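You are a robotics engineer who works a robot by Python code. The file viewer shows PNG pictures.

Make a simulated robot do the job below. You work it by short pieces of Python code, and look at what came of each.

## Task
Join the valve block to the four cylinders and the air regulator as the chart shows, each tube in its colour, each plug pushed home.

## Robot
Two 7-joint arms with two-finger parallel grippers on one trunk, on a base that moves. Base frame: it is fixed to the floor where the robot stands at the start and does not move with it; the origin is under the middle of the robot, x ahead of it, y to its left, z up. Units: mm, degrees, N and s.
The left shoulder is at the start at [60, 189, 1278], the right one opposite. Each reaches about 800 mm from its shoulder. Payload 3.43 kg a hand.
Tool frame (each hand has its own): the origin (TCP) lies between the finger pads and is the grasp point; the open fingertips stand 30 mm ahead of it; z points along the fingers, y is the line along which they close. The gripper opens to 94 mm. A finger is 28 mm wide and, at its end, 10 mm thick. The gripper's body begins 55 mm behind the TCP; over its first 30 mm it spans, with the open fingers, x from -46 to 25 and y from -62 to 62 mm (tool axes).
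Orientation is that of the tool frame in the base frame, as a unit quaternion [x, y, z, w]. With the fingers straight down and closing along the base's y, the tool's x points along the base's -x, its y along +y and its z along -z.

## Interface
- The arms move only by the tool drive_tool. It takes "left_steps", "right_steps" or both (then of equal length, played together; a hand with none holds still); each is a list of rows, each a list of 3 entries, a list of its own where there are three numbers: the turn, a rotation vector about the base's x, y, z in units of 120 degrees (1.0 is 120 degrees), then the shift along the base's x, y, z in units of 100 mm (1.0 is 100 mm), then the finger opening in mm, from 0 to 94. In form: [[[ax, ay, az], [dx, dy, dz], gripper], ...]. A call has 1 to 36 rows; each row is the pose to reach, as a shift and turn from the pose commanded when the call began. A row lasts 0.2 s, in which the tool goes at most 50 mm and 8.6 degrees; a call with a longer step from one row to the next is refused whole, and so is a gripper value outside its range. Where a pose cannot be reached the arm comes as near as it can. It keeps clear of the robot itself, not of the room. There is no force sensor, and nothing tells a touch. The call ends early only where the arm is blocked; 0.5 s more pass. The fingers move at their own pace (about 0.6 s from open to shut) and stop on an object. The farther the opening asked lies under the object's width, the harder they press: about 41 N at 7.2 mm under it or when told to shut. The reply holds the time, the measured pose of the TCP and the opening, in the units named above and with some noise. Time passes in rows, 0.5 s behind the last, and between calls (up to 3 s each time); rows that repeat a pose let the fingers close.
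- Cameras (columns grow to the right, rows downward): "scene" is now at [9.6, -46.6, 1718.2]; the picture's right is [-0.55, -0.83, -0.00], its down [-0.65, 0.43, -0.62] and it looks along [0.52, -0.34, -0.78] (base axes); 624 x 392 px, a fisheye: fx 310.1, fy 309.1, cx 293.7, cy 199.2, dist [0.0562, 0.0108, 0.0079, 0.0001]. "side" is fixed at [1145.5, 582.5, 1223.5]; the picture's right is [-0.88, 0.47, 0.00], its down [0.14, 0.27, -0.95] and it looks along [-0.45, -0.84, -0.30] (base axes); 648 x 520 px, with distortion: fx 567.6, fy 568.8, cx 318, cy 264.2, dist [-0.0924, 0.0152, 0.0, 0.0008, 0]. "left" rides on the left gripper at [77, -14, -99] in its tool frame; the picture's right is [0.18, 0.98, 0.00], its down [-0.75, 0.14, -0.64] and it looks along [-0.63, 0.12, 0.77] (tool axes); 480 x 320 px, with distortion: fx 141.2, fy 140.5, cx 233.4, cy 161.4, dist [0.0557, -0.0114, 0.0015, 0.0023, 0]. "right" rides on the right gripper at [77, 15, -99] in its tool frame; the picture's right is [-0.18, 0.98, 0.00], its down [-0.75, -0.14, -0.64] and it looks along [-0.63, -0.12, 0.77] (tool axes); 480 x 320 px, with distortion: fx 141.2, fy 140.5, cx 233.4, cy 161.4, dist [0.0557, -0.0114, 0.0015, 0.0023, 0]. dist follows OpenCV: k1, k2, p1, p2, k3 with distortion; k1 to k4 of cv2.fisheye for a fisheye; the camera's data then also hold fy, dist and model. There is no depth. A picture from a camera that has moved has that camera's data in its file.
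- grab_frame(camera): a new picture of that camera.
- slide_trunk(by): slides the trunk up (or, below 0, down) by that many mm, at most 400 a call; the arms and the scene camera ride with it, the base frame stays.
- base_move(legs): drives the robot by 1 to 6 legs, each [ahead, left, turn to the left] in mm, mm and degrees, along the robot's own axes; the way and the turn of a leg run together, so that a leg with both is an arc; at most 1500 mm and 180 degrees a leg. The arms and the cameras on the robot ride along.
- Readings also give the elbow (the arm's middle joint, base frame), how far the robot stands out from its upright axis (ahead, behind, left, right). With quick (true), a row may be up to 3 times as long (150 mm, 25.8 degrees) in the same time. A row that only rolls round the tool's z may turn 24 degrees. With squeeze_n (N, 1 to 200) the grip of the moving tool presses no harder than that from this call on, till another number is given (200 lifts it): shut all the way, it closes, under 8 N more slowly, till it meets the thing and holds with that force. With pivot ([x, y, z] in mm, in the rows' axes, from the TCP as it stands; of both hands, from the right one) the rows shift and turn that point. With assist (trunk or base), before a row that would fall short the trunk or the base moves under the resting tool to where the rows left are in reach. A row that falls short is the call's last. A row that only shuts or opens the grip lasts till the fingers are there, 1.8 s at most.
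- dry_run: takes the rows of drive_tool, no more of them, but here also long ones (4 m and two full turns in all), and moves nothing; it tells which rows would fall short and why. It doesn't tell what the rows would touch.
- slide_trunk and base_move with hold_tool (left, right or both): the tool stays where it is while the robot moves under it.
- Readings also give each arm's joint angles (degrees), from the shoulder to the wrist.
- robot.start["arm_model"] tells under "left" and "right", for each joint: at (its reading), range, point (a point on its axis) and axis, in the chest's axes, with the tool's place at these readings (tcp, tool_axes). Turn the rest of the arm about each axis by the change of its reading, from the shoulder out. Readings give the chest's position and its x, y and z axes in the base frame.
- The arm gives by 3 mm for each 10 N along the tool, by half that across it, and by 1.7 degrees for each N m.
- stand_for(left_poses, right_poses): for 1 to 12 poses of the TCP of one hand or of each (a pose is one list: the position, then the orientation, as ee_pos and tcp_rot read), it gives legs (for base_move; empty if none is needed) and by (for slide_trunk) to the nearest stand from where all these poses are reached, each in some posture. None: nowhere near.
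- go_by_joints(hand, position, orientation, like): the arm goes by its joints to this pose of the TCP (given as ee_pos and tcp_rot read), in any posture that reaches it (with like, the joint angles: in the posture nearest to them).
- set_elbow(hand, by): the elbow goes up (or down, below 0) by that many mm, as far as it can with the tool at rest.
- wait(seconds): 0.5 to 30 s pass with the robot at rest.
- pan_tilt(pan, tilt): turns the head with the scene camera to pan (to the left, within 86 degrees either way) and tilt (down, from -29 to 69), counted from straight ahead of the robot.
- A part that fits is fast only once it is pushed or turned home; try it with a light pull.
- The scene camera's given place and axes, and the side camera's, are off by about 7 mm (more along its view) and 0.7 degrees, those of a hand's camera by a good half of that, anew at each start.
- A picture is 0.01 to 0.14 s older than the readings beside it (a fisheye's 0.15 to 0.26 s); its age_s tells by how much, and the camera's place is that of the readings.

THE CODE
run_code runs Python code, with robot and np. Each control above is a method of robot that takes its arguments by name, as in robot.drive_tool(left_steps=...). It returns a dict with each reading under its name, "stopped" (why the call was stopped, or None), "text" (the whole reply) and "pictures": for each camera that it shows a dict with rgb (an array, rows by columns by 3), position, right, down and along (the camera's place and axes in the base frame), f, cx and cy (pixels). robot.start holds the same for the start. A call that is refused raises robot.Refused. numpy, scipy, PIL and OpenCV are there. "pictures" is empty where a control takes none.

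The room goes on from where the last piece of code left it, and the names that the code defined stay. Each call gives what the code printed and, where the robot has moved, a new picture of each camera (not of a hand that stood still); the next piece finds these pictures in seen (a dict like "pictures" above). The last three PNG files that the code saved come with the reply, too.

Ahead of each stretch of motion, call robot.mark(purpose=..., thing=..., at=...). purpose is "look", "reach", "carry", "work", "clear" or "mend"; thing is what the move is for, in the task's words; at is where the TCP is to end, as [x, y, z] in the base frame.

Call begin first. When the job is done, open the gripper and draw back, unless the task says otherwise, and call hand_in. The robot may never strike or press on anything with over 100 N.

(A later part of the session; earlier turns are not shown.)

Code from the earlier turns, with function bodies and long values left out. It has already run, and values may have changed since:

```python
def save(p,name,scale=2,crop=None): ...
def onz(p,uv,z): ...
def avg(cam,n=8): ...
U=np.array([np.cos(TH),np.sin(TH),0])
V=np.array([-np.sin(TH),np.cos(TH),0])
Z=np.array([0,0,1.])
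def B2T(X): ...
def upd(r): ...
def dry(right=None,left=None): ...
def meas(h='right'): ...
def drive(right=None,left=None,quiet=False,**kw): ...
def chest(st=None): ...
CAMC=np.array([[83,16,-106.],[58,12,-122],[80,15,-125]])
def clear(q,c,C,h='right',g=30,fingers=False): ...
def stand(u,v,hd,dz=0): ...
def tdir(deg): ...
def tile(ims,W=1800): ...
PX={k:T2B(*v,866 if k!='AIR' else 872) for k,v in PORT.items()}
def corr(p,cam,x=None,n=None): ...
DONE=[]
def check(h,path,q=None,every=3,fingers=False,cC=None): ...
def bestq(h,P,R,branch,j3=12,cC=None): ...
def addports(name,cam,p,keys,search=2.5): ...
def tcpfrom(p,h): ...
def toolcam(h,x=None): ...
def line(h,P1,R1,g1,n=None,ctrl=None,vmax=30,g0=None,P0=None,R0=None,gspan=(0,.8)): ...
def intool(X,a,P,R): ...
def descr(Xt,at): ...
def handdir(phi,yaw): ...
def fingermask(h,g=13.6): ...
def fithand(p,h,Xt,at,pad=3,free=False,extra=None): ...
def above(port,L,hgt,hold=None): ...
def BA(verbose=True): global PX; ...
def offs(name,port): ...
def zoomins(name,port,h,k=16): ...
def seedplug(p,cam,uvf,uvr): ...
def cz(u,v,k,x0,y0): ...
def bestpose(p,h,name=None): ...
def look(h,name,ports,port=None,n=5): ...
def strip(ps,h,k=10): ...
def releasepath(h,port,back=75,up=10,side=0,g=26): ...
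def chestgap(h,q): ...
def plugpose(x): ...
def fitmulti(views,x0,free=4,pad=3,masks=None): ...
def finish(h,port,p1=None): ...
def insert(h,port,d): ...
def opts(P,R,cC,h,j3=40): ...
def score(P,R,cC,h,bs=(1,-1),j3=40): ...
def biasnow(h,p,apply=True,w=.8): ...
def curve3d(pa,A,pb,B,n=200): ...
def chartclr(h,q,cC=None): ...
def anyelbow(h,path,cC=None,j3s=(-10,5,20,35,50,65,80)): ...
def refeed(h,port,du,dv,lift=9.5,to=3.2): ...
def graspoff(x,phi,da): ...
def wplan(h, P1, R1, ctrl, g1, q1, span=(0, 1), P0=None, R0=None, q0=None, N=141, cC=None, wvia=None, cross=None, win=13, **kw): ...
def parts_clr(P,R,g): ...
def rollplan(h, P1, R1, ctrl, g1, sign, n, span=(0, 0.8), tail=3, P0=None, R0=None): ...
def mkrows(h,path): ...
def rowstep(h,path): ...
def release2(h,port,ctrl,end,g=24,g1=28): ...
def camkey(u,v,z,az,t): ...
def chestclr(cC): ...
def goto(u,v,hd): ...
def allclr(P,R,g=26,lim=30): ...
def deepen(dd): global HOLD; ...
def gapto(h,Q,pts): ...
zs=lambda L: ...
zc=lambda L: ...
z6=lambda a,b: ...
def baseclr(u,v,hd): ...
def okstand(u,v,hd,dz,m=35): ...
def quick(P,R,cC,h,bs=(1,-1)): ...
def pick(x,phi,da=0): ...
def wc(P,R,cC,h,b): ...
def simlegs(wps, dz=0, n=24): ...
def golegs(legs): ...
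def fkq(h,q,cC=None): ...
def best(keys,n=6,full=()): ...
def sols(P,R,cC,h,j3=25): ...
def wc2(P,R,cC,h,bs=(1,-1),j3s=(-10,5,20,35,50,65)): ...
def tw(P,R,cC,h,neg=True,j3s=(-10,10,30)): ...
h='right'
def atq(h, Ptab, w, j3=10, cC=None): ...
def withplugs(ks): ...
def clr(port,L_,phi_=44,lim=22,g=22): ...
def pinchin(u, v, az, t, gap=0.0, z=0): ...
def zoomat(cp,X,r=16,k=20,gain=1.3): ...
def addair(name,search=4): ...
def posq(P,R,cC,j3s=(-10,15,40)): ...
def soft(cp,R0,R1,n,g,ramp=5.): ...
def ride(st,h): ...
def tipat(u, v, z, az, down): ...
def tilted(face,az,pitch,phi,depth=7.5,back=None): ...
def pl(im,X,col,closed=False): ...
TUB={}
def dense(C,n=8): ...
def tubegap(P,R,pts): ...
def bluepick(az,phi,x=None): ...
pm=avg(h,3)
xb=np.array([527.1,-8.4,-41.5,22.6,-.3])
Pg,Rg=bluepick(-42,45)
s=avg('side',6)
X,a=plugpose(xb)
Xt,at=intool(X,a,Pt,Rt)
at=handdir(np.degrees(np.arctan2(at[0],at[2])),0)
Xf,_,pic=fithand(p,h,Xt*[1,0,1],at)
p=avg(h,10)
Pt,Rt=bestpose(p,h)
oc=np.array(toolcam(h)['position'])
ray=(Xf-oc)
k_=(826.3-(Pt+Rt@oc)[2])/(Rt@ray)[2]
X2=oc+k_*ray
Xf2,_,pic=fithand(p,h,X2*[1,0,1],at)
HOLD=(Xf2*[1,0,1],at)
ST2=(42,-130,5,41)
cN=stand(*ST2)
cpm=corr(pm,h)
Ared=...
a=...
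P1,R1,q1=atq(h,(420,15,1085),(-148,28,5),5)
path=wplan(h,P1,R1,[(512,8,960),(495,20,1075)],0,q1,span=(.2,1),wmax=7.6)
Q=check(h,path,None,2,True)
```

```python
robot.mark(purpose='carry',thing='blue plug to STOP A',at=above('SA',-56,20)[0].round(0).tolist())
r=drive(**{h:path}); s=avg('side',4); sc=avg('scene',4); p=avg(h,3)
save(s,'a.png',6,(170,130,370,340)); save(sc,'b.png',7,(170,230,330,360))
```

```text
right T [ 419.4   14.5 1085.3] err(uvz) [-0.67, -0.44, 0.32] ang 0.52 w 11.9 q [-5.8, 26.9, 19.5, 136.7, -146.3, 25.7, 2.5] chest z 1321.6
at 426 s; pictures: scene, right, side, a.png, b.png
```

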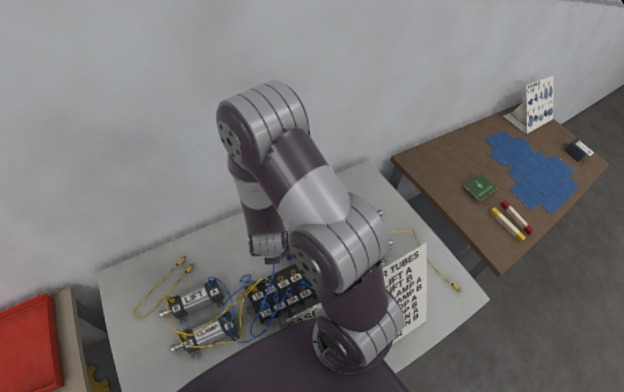

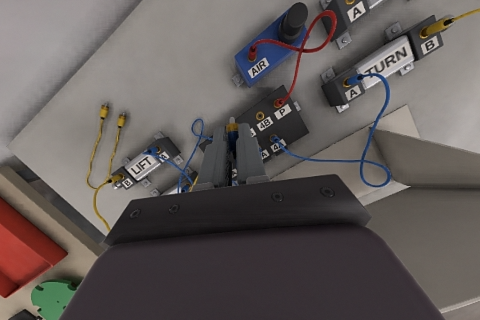

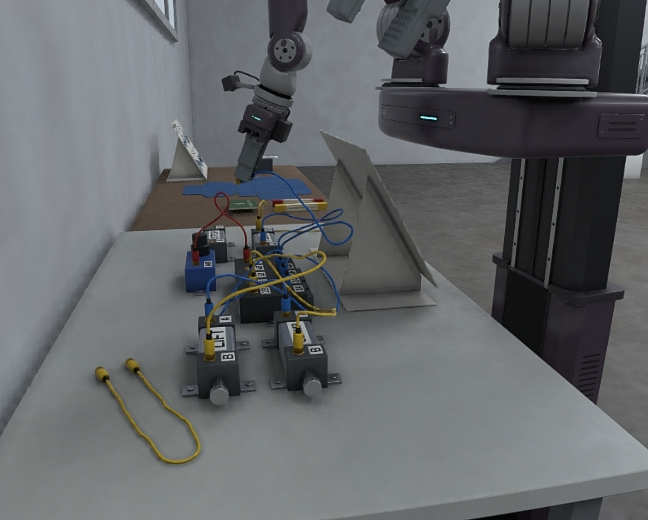

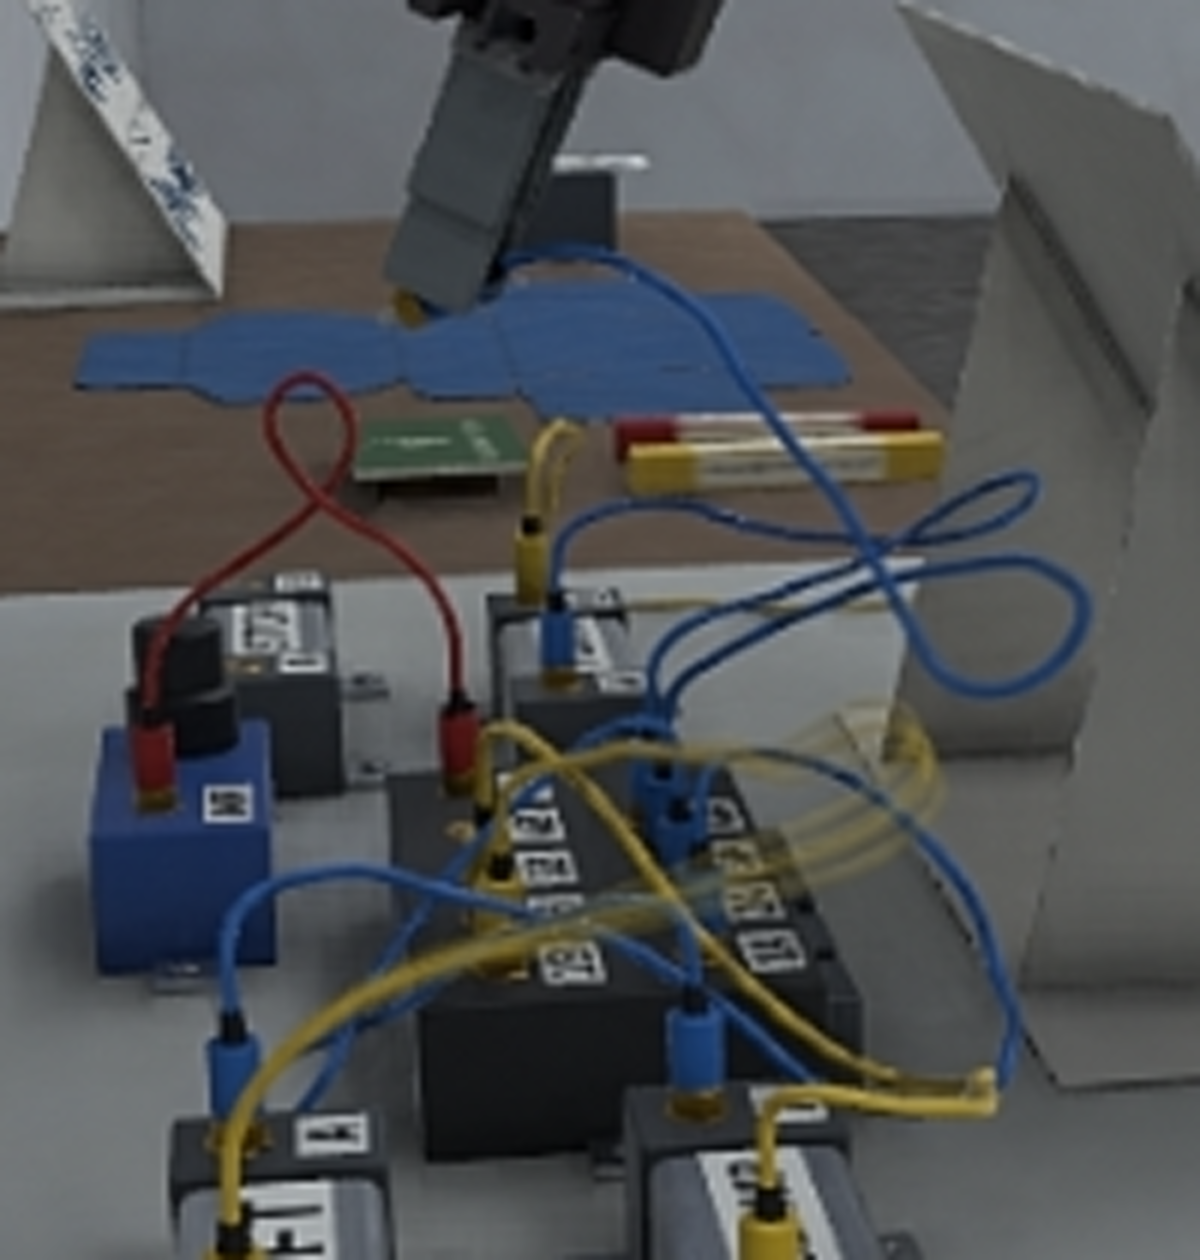

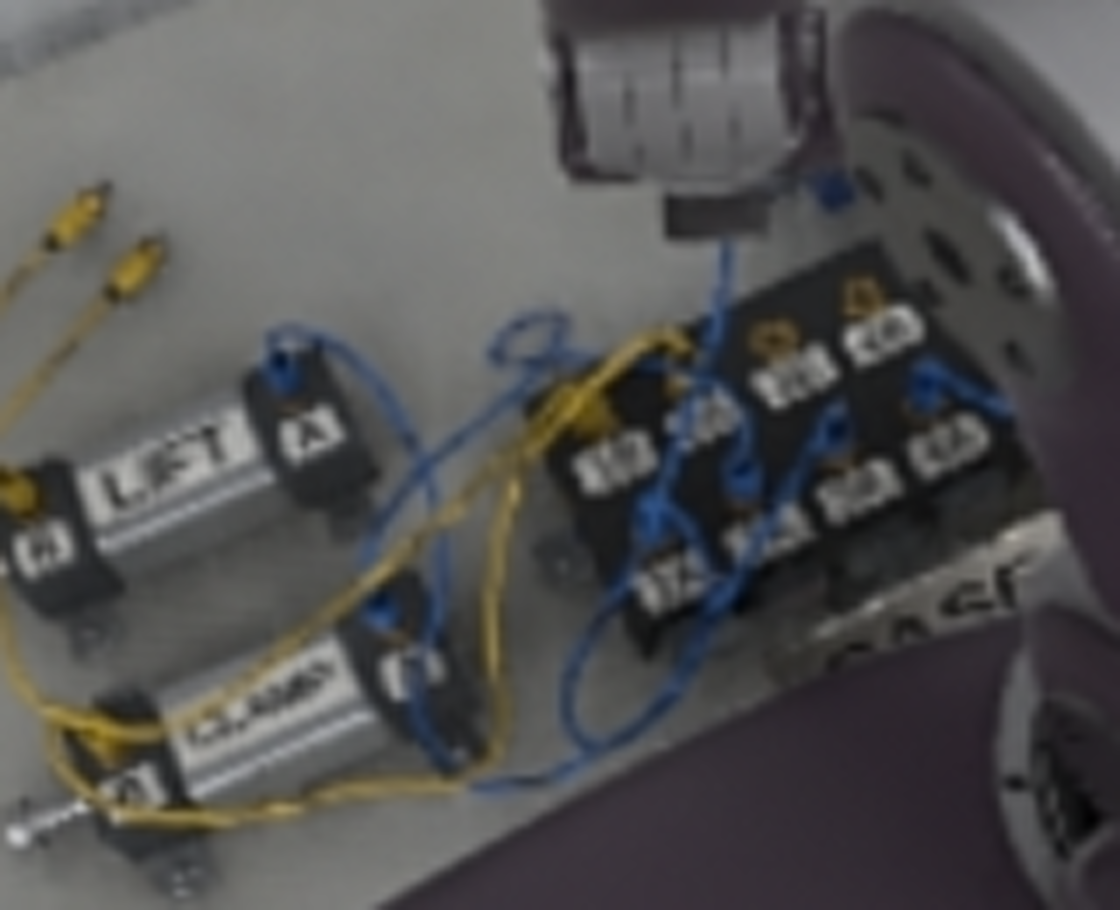

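```python
ST2=(38,-135,5,41); legs,rec=simlegs([ST2[:3]],41)
robot.mark(purpose='carry',thing='blue plug to STOP A',at=above('SA',-56,20)[0].round(0).tolist())
r=golegs(legs); s=avg('side',4); sc=avg('scene',4); p=avg(h,3)
save(s,'a.png',6,(170,130,370,340)); save(sc,'b.png',6,(150,220,350,370))
```

```text
legs [[-33.4, -320.5, -0.4]] min leg/col/chest [91. 32. 40.]
(np.float64(36.0), np.float64(-134.4), 4.5, 1321.2) None [ 411. -314. 1085.  -26.   23.   -1.] [ 380.  365. 1276.   98.  -11.  -29.]
at 428 s; pictures: scene, right, left, side, a.png, b.png
```

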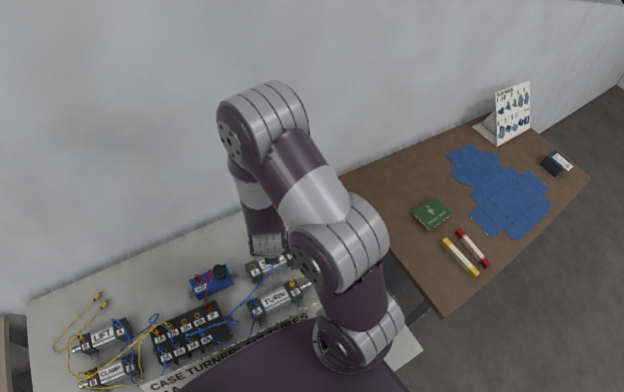

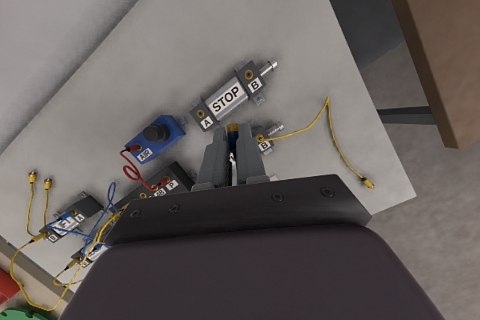

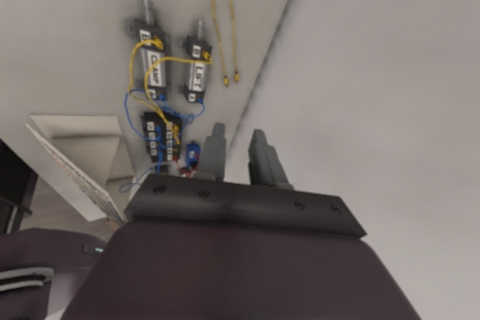

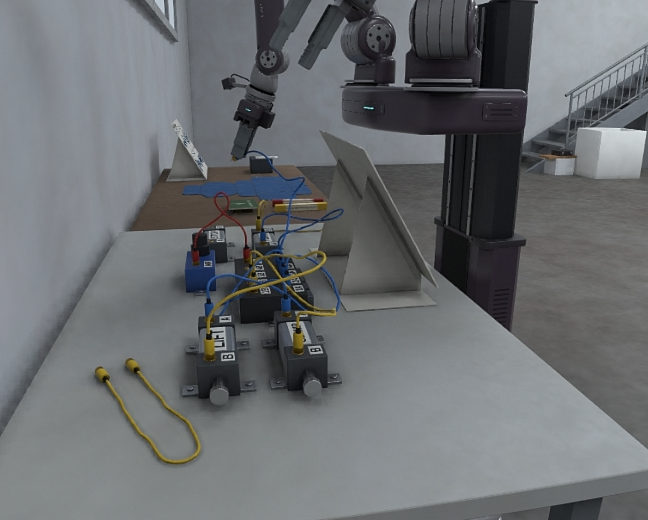

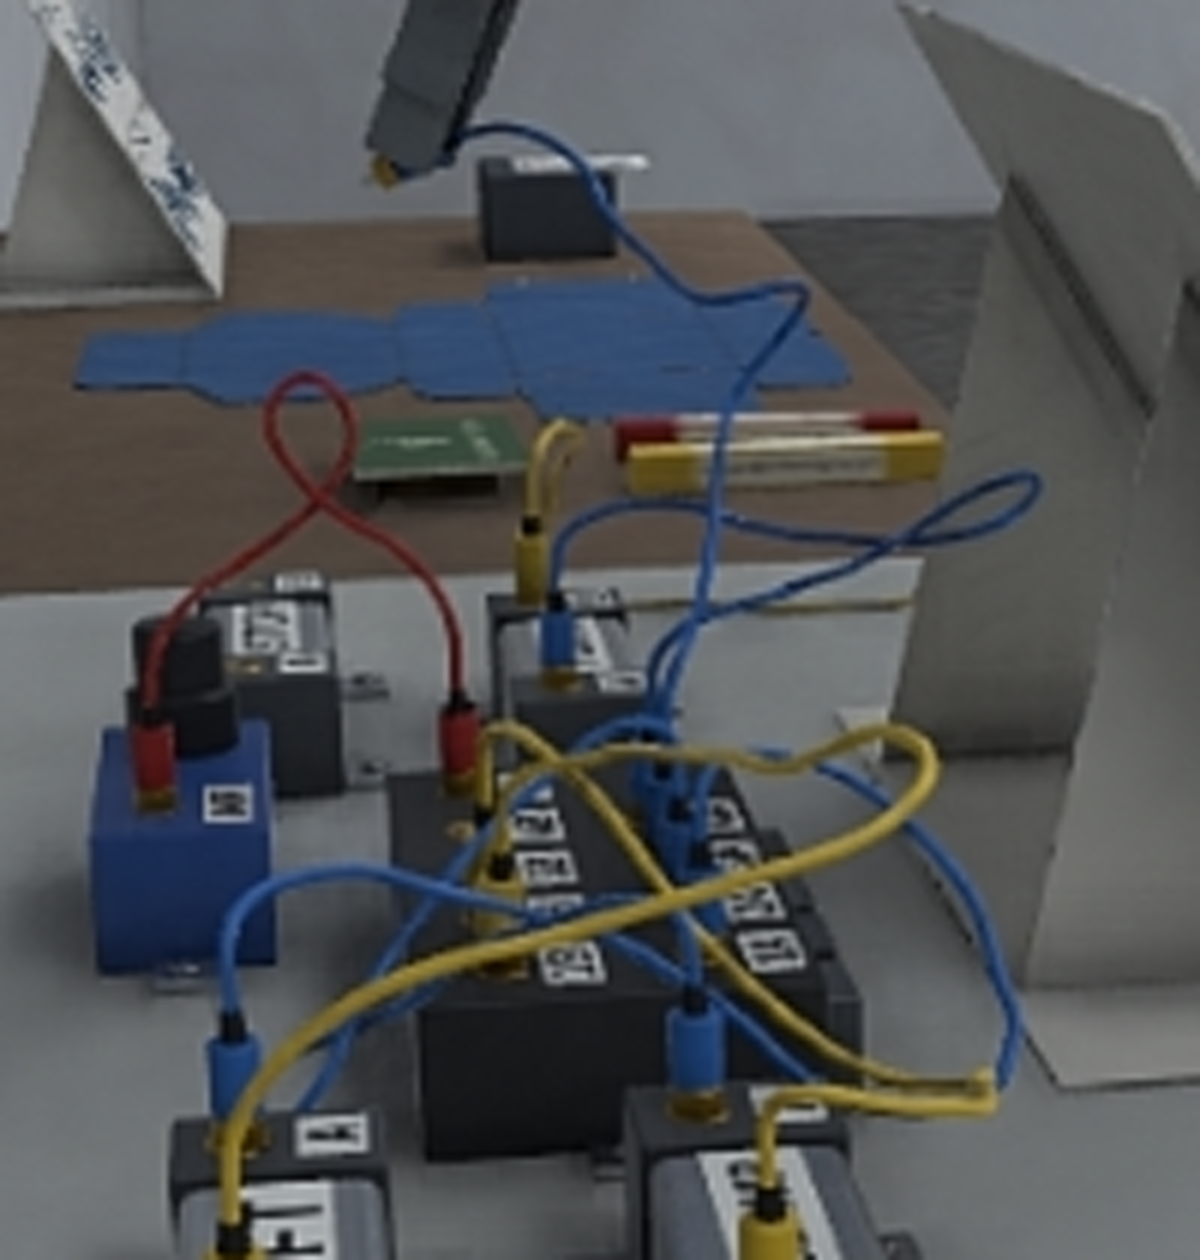

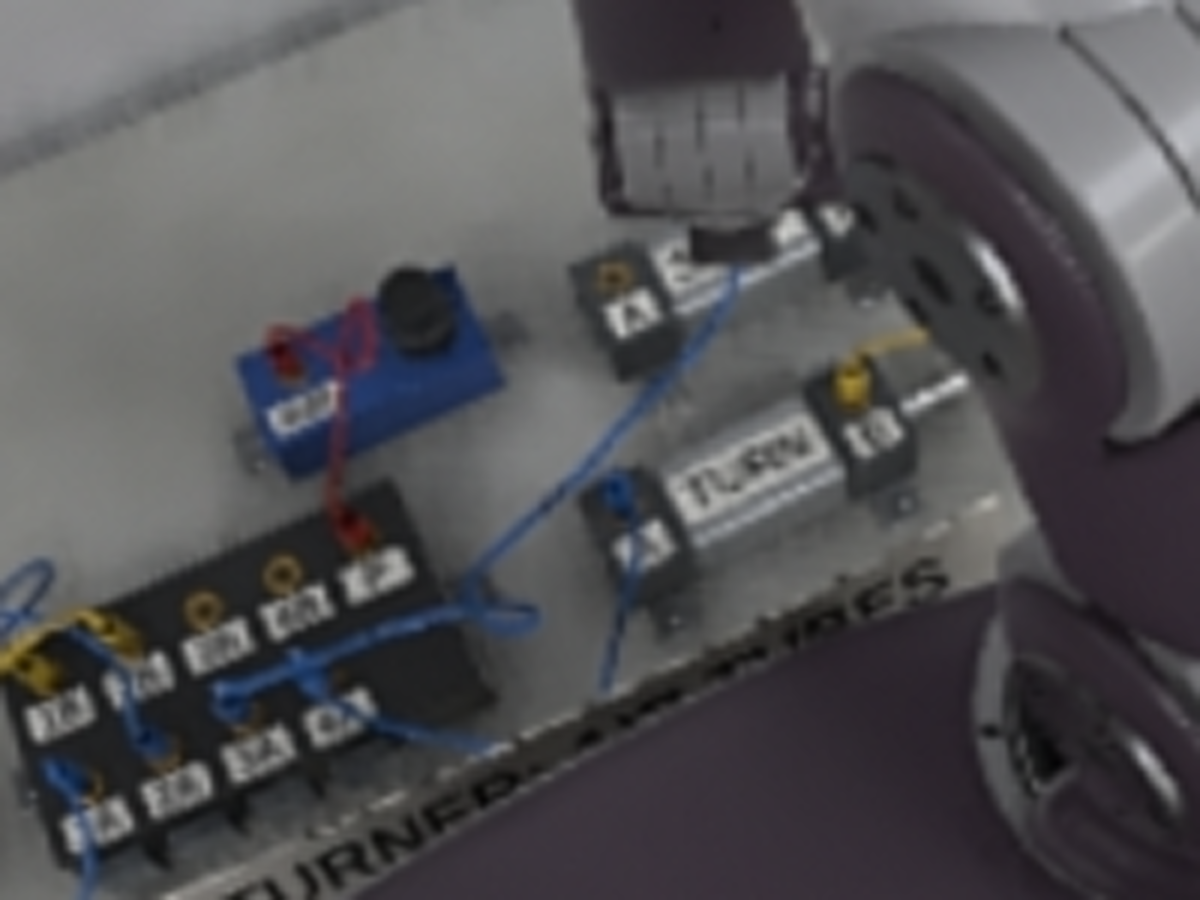

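```python
P2,R2=above('SA',-58,20); q2=bestq(h,P2,R2,-1,0); print(q2.round(0),B2T(P2))
path=wplan(h,P2,R2,[(440,-315,1030),(505,-295,990)],0,q2,span=(0,.9),cross=-140,win=18,wmax=7.6)
Q=check(h,path,None,2,True); print(dry(**{h:path})['text'][:200], min(chestgap(h,q) for q in Q),rowstep(h,path))
for P,R,g in path[::2]:
    a=R@HOLD[1]; print(B2T(P+R@HOLD[0]).round(0),np.round([a@U,a@V,a[2]],2),'cam',B2T(P+R@CAMC[0]).round(0))
pics=addports('R24',h,p,['SA','SB'],4); print(); BA(False); print(B2T(PX['SA']),B2T(PX['SB']))
xy=seedplug(p,h,(371,186),(363,179)); xy,pics=fitmulti([('a',h,p)],np.r_[xy,0,0],3)
```

```text
[  16.   90.    0.   60. -146.  -68.   23.] [ 509.4 -286.1  925.2]
0 [ 414. -314. 1079.] [  -5   29   19  135 -146   24    3] e 0.000 clr 117 chart
2 [ 428. -313. 1058.] [  -2   34   17  128 -141   15    6] e 0.000 clr 126 plugTB
4 [ 444. -310. 1039.] [   3   40   15  120 -140    0    9] e 0.000 clr 116 plugTB
6 [ 458. -307. 1022.] [   9   47   11  112 -140  -15   11] e 0.000 clr 112 plugTB
8 [ 473. -303. 1005.] [  13   57    7  102 -141  -31   15] e 0.000 clr 101 Scyl
10 [ 490. -297.  981.] [  16   70    3   87 -143  -50   19] e 0.000 clr 78 Scyl
12 [ 508. -288.  939.] [  16   89   -3   64 -146  -68   23] e 0.000 clr 38 Scyl
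13 [ 509. -286.  925.] [  16   92   -3   62 -146  -68   23] e 0.000 clr 24 Scyl
rows 14 min clr 24 Scyl at 13 max e 0.000 max dq [ 3. 10.  3. 11.  3. 11.  2.] steps 26.3 7.1
every row is in reach 136.3195329292564 7.257174402960196
[ 435. -325. 1044.] [ 0.8 -0.4 -0.4] cam [ 440. -345. 1209.]
[ 444. -324. 1020.] [ 0.7 -0.5 -0.5] cam [ 457. -361. 1182.]
[ 454. -316.  998.] [ 0.6 -0.5 -0.7] cam [ 478. -382. 1149.]
[ 462. -307.  980.] [ 0.4 -0.5 -0.8] cam [ 494. -400. 1114.]
[ 472. -295.  963.] [ 0.2 -0.3 -0.9] cam [ 511. -414. 1072.]
[ 483. -281.  942.] [ 0.1 -0.1 -1. ] cam [ 534. -419. 1020.]
[ 495. -268.  904.] [-0.  0. -1.] cam [ 564. -410.  954.]
R24 SA [ 498.7 -266.2] amp 55 rel 0.13; R24 SB [ 497.5 -396.4] amp 60 rel 0.12; 
[ 497.1 -266.1  870. ] [ 495.9 -396.1  870. ]
fit [89.9, -513.0, -166.8, 0.0, 0.0] rms 0.83
at 428 s; pictures: scene, side
```

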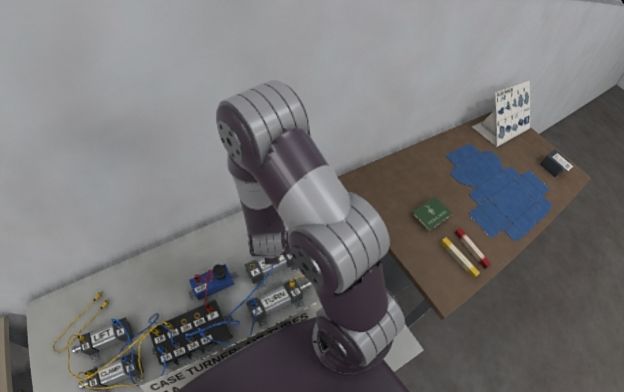

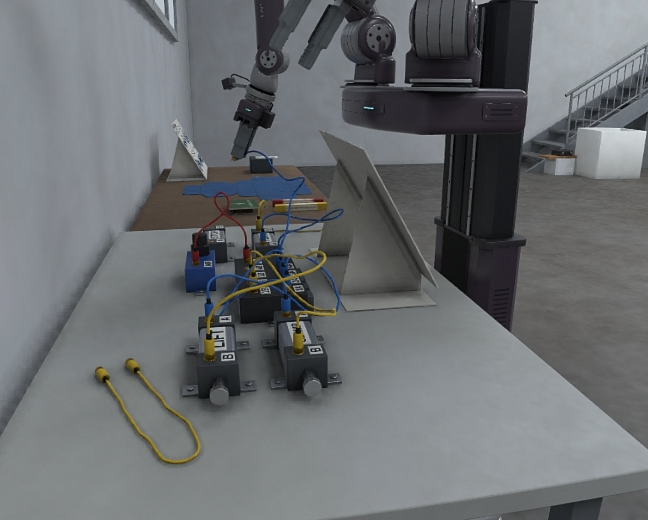

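```python
pY=p
robot.mark(purpose='carry',thing='blue plug to STOP A',at=P2.round(0).tolist())
r=drive(**{h:path})
p,sdx,pics=look(h,'R25',['SA']); BA(False); d=offs('R25','SA')
Xf,_,pic=fithand(p,h,HOLD[0],HOLD[1])
save(p,'a.png',3); save(sdx,'b.png',6,(150,140,350,300)); save(zoomins('R25','SA',h),'c.png',1)
```

```text
right T [ 509.7 -285.3  926.5] err(uvz) [0.25, 0.83, 1.26] ang 0.24 w 12.0 q [15.4, 90.6, -3.1, 63.2, -145.8, -67.4, 23.0] chest z 1320.2
R25 SA [ 498.2 -267.1] amp 82 rel 0.13; 
R25 pin-port (u,v) [0.33, 1.04] face height 19.95 tilt [-0.07, -0.21] VN [0.33, 0.32, 0.13, -0.03, 0.02, 0.01]
in hand face [8.3, -0.27, 41.75] phi 45.0 yaw 0.0 depth 7.3 foot s -23.9 front corner s -4.5 x [0.04, -0.27] e 5.1
at 432 s; pictures: scene, right, side, a.png, b.png, c.png
```

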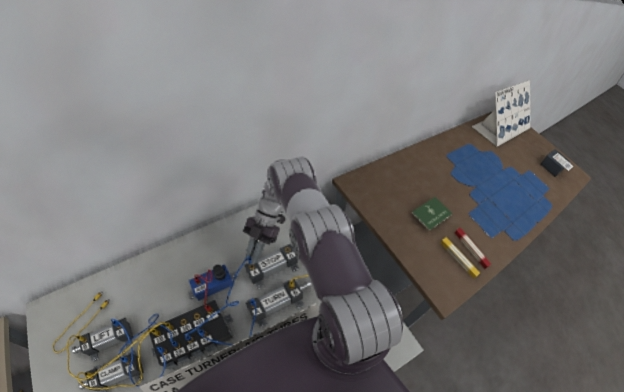

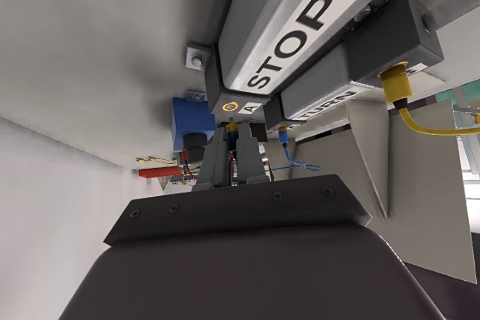

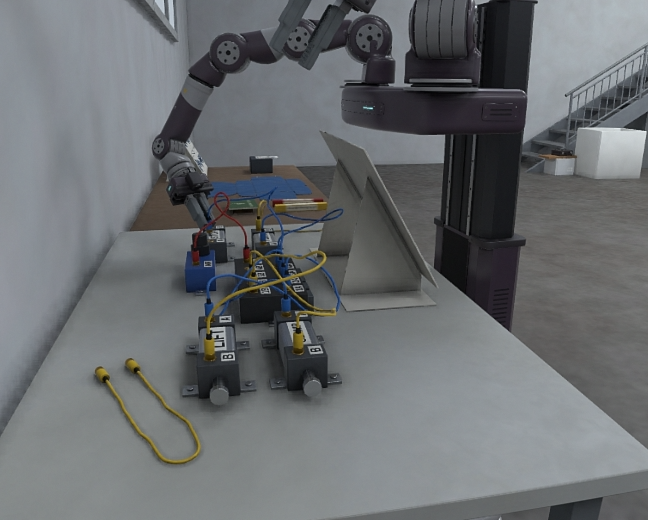

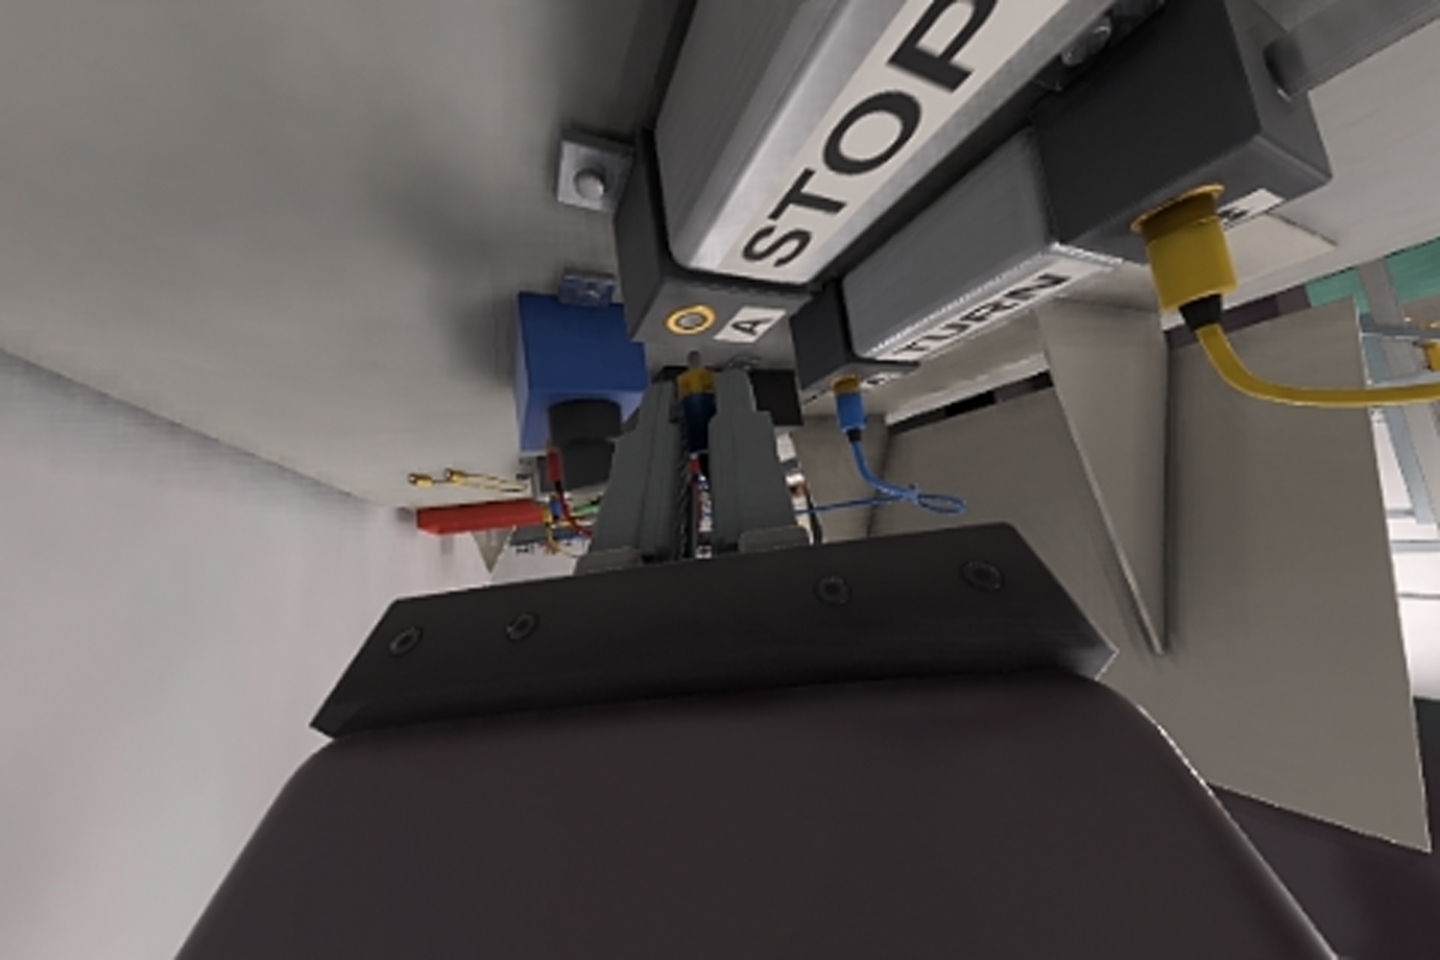

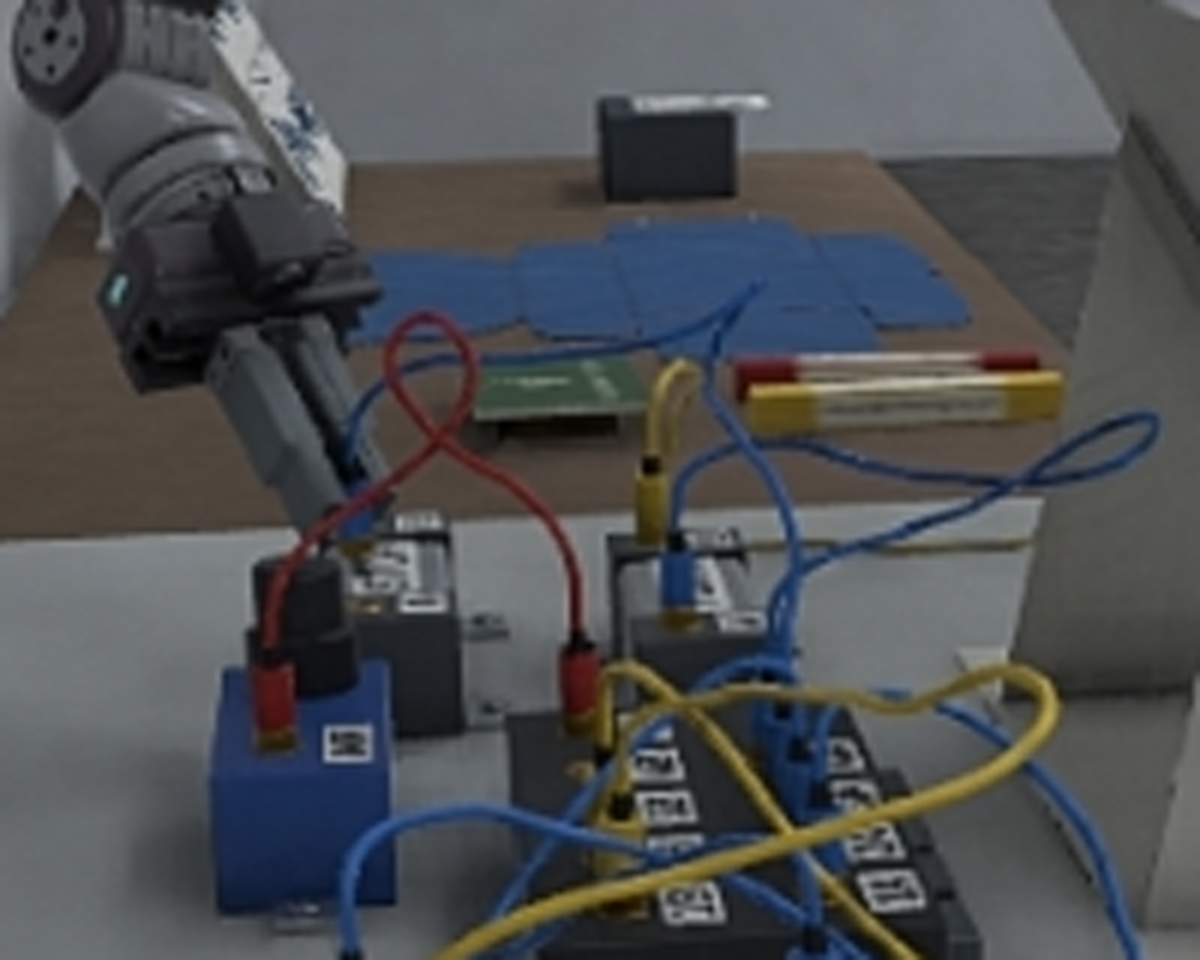

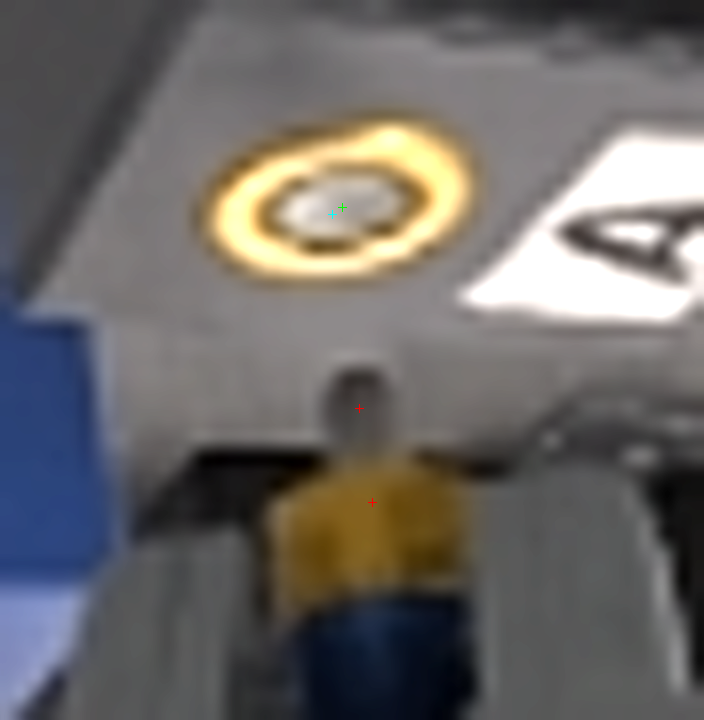

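```python
d=np.array([.25,1.4,20.]); ok,ps=insert(h,'SA',d); print(ok); save(strip(ps,h),'a.png',1)
```

```text
right T [ 511.3 -286.4  910.1] err(uvz) [1.97, 0.71, 1.62] ang 0.29 w 12.0 q [15.6, 94.1, -3.5, 59.4, -145.9, -68.2, 23.3] chest z 1320.4
   face h 4.59 (cmd 3.20) lag 1.39 lateral [1.05, -0.19]
right T [ 509.7 -286.   903.7] err(uvz) [0.37, 1.16, 4.92] ang 0.65 w 12.0 q [15.7, 96.0, -3.9, 57.1, -146.0, -69.3, 23.7] chest z 1320.1
   face h -0.54 (cmd -6.50) lag 5.96 lateral [0.56, 0.54]
right T [ 508.1 -286.7  905. ] err(uvz) [-1.2, 0.47, -2.44] ang 0.59 w 12.0 q [15.4, 94.1, -3.1, 59.5, -146.0, -67.2, 23.2] chest z 1319.4
   face h -0.15 (cmd 2.16) lag -2.31 lateral [0.02, 0.59]
   shift press->pull px [-0.3199999928474426, -0.38999998569488525]
True
at 435 s; pictures: scene, right, side, a.png
```

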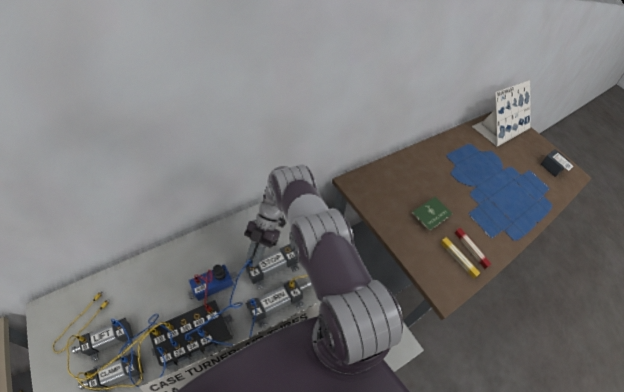

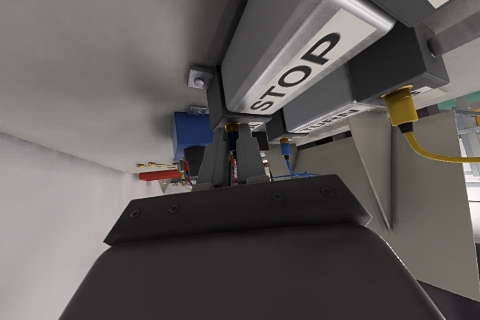

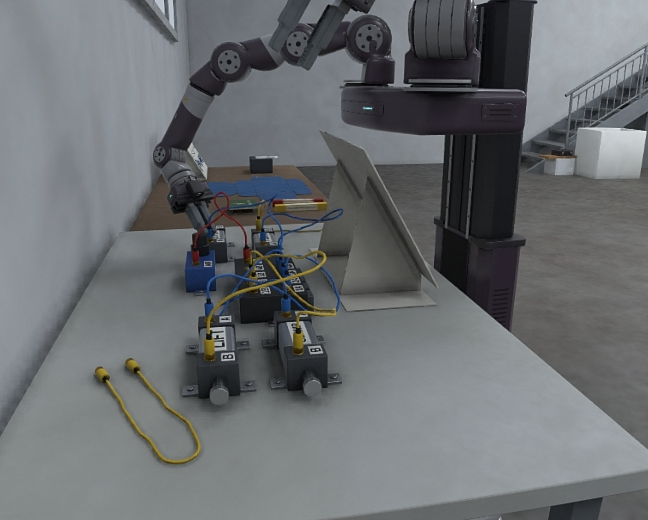

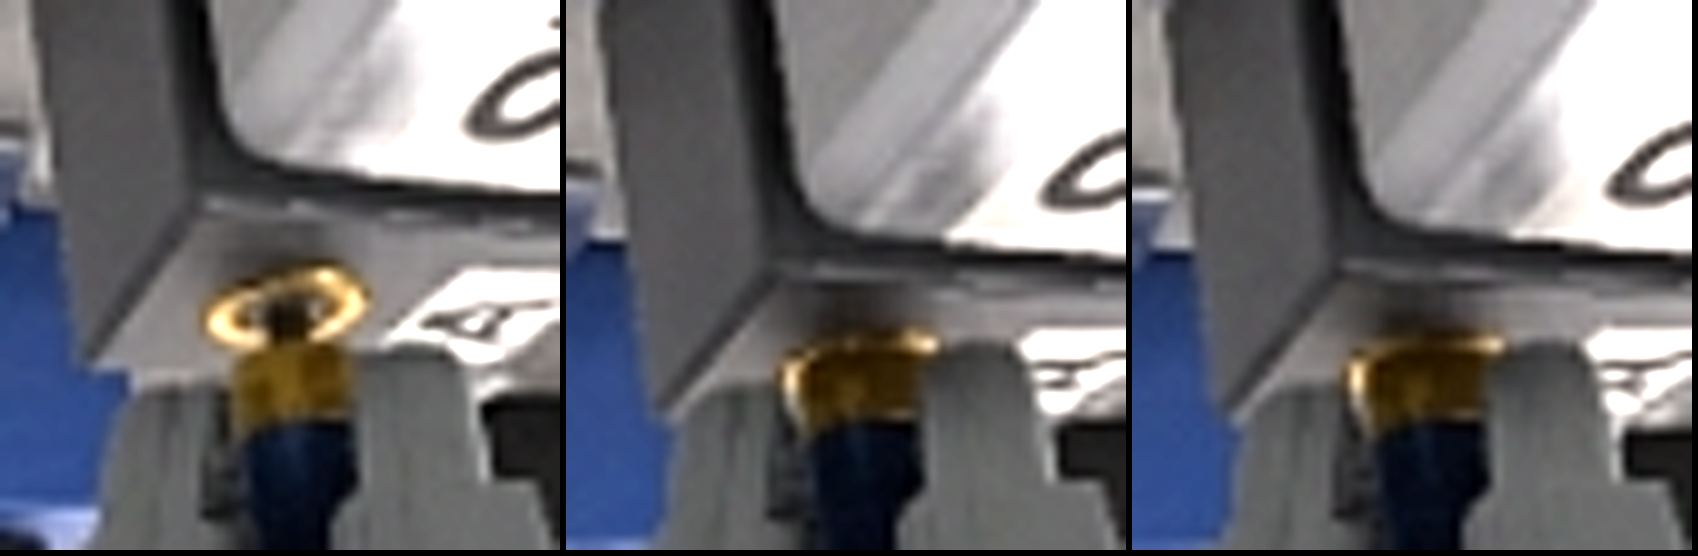

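```python
sc=avg('scene',4); print(xy)
phi=46; Pg,Rg=pick(xy,phi); Ph=Pg+45*Z-6*tdir(xy[2]); print(sols(Pg,Rg,chest(),h,-5)); q1=bestq(h,Ph,Rg,1,-5); print(q1.round(0),B2T(Ph))
P0,Rc,_=releasepath(h,'SA'); t=B2T(P0-Rc[:,2]*120); print(t)
withplugs(['SA'])
path=[(P0,Rc,24)]+wplan(h,Ph,Rg,[tuple(t),(500,-440,1090),(330,-540,1070),(140,-505,1010)],24,q1,span=(.08,.92),cross=-120,win=18,wmax=7.6,P0=P0,R0=Rc,g0=24)
Q=check(h,path,None,2,True); print(dry(**{h:path})['text'][:200], min(chestgap(h,q) for q in Q),rowstep(h,path)); anyelbow(h,path[6::3])
for P,R,g in path[::2]: print(B2T(P+30*R[:,2]).round(0),'cam',B2T(P+R@CAMC[0]).round(0),np.round([R[:,2]@U,R[:,2]@V,R[2,2]],2))
```

```text
[  89.9 -513.  -166.8    0.     0. ]
[51, 98, -4, 115, -93, 37, 43] tw -50 c51table g136 | [51, 98, -4, 115, 87, -37, -137] tw -50 c51table g136
[ 50.  90.  -4. 123. -93.  36.  44.] [ 128.2 -504.   897.2]
[ 554.3 -359.1  990.5]
0 [ 509. -287.  906.] [  16   95   -4   58 -146  -69   23] e 0.000 clr 3 plugSA
2 [ 521. -317.  940.] [  20   89   -3   63 -146  -68   23] e 0.000 clr 29 plugSA
4 [ 519. -351.  976.] [  26   78   -1   76 -140  -61   25] e 0.000 clr 75 Scyl
6 [ 505. -378. 1001.] [  31   69    2   88 -134  -53   27] e 0.000 clr 99 Scyl
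8 [ 483. -405. 1021.] [  35   60    5   99 -128  -44   29] e 0.000 clr 117 Scyl
10 [ 451. -431. 1035.] [  38   51    7  109 -124  -32   32] e 0.000 clr 127 plugTB
12 [ 407. -457. 1043.] [  40   44    9  119 -124  -18   37] e 0.000 clr 136 plugTB
14 [ 355. -479. 1042.] [  39   46   -1  134 -136   -2   52] e 0.000 clr 138 chart
16 [ 292. -496. 1031.] [  39   53   -8  144 -120   15   38] e 0.000 clr 107 chart
18 [ 227. -506. 1007.] [  41   61   -5  144 -114   26   41] e 0.000 clr 88 chart
20 [ 182. -508.  980.] [  43   70   -3  139 -104   32   43] e 0.000 clr 85 chart
22 [ 145. -506.  941.] [ 46  81  -3 130 -93  36  44] e 0.000 clr 88 chart
24 [ 128. -504.  897.] [ 50  89  -2 123 -93  36  44] e 0.000 clr 46 table
rows 25 min clr 3 plugSA at 0 max e 0.000 max dq [ 3.  6. 10. 10. 17.  9. 16.] steps 39.5 7.3
every row is in reach 88.93989862250166 7.8104761376471545
chart/wall clr by elbow {-10: 75, 5: 75, 20: 75, 35: 75, 50: 75, 65: 75, 80: 75}
[ 498. -269.  884.] cam [ 567. -409.  922.] [-0.4  0.6 -0.7]
[ 511. -298.  919.] cam [ 569. -443.  959.] [-0.3  0.6 -0.7]
[ 514. -331.  954.] cam [ 534. -484.  997.] [-0.2  0.7 -0.7]
[ 505. -359.  978.] cam [ 488. -510. 1029.] [-0.   0.7 -0.8]
[ 486. -388.  996.] cam [ 437. -526. 1061.] [ 0.1  0.6 -0.8]
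[ 456. -418. 1008.] cam [ 385. -534. 1093.] [ 0.1  0.4 -0.9]
[ 410. -450. 1014.] cam [ 333. -537. 1125.] [ 0.1  0.2 -1. ]
[ 355. -478. 1012.] cam [ 288. -534. 1147.] [ 0.  0. -1.]
[ 288. -501. 1002.] cam [ 243. -527. 1153.] [-0.1 -0.2 -1. ]
[ 217. -513.  979.] cam [ 197. -517. 1138.] [-0.3 -0.2 -0.9]
[ 167. -515.  955.] cam [ 171. -501. 1114.] [-0.5 -0.2 -0.8]
[ 125. -512.  919.] cam [ 152. -486. 1075.] [-0.7 -0.2 -0.7]
[ 108. -509.  876.] cam [ 138. -485. 1031.] [-0.7 -0.2 -0.7]
at 435 s; pictures: scene, side
```

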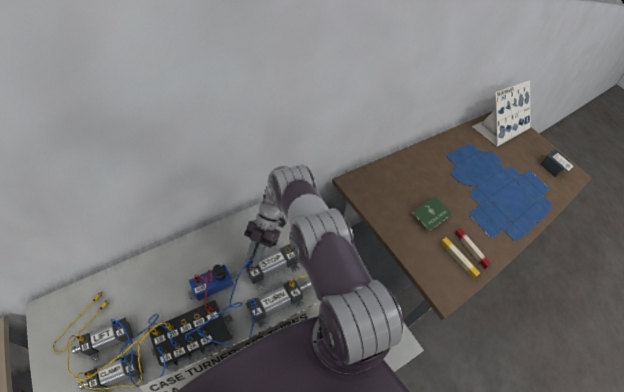

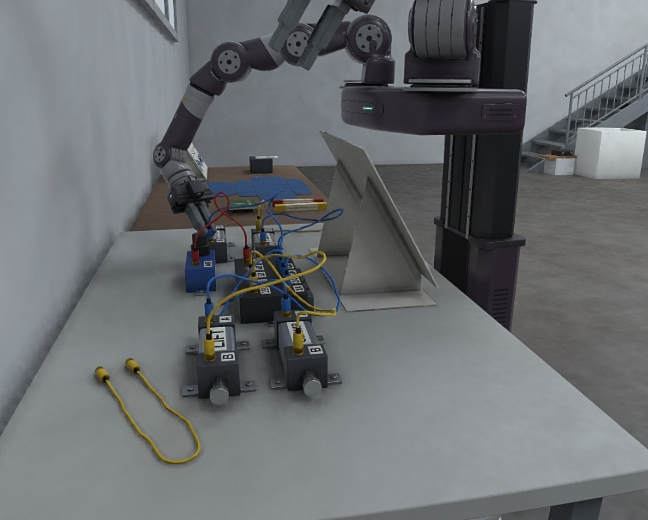

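```python
path=[(P0,Rc,24)]+wplan(h,Ph,Rg,[tuple(t),(505,-445,1085),(340,-590,1050),(140,-515,990)],24,q1,span=(.08,.92),cross=-120,win=18,wmax=7.6,P0=P0,R0=Rc,g0=24)
Q=check(h,path,None,4,True); assert dry(**{h:path})['text'].startswith('every'); print(Q[:,3].max(),min(chestgap(h,q) for q in Q))
robot.mark(purpose='reach',thing='free yellow plug of TURN B, for 4B',at=Ph.round(0).tolist())
r=drive(**{h:path}); DONE.append('SA') if 'SA' not in DONE else None; D0=list(DONE)
p=avg(h,4); biasnow(h,p); x,pics=fitmulti([('a',h,p)],xy,3); save(tile(pics),'a.png',1); s=avg('side',3); save(s,'b.png',6,(150,140,350,300))
```

```text
0 [ 509. -287.  906.] [  16   95   -4   58 -146  -69   23] e 0.000 clr 3 plugSA
4 [ 520. -352.  974.] [  26   79   -1   75 -140  -61   25] e 0.000 clr 72 Scyl
8 [ 488. -412. 1014.] [  36   61    5   97 -129  -45   29] e 0.000 clr 111 Scyl
12 [ 418. -471. 1033.] [  41   47    9  115 -124  -20   36] e 0.000 clr 139 plugTB
16 [ 308. -515. 1020.] [  42   56  -10  140 -120   13   38] e 0.000 clr 131 chart
20 [ 190. -521.  971.] [  45   70   -4  137 -105   32   43] e 0.000 clr 99 chart
24 [ 128. -504.  897.] [ 50  89  -3 123 -93  36  44] e 0.000 clr 46 table
rows 25 min clr 3 plugSA at 0 max e 0.000 max dq [ 3.  9. 16. 12. 14.  9. 13.] steps 40.6 7.3
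141.16284948973035 107.77434842082042
right T [ 128.  -503.4  897.8] err(uvz) [-0.23, 0.63, 0.65] ang 0.42 w 24.5 q [49.3, 82.1, 9.4, 116.8, -91.4, 36.3, 43.2] chest z 1316.2
bias cam [-0.82, -1.15, 1.49] meas [-0.23, 0.63, 0.65] ang 0.43 0.42
fit [89.9, -513.7, -167.7, 0.0, 0.0] rms 0.96
at 441 s; pictures: scene, right, side, a.png, b.png
```

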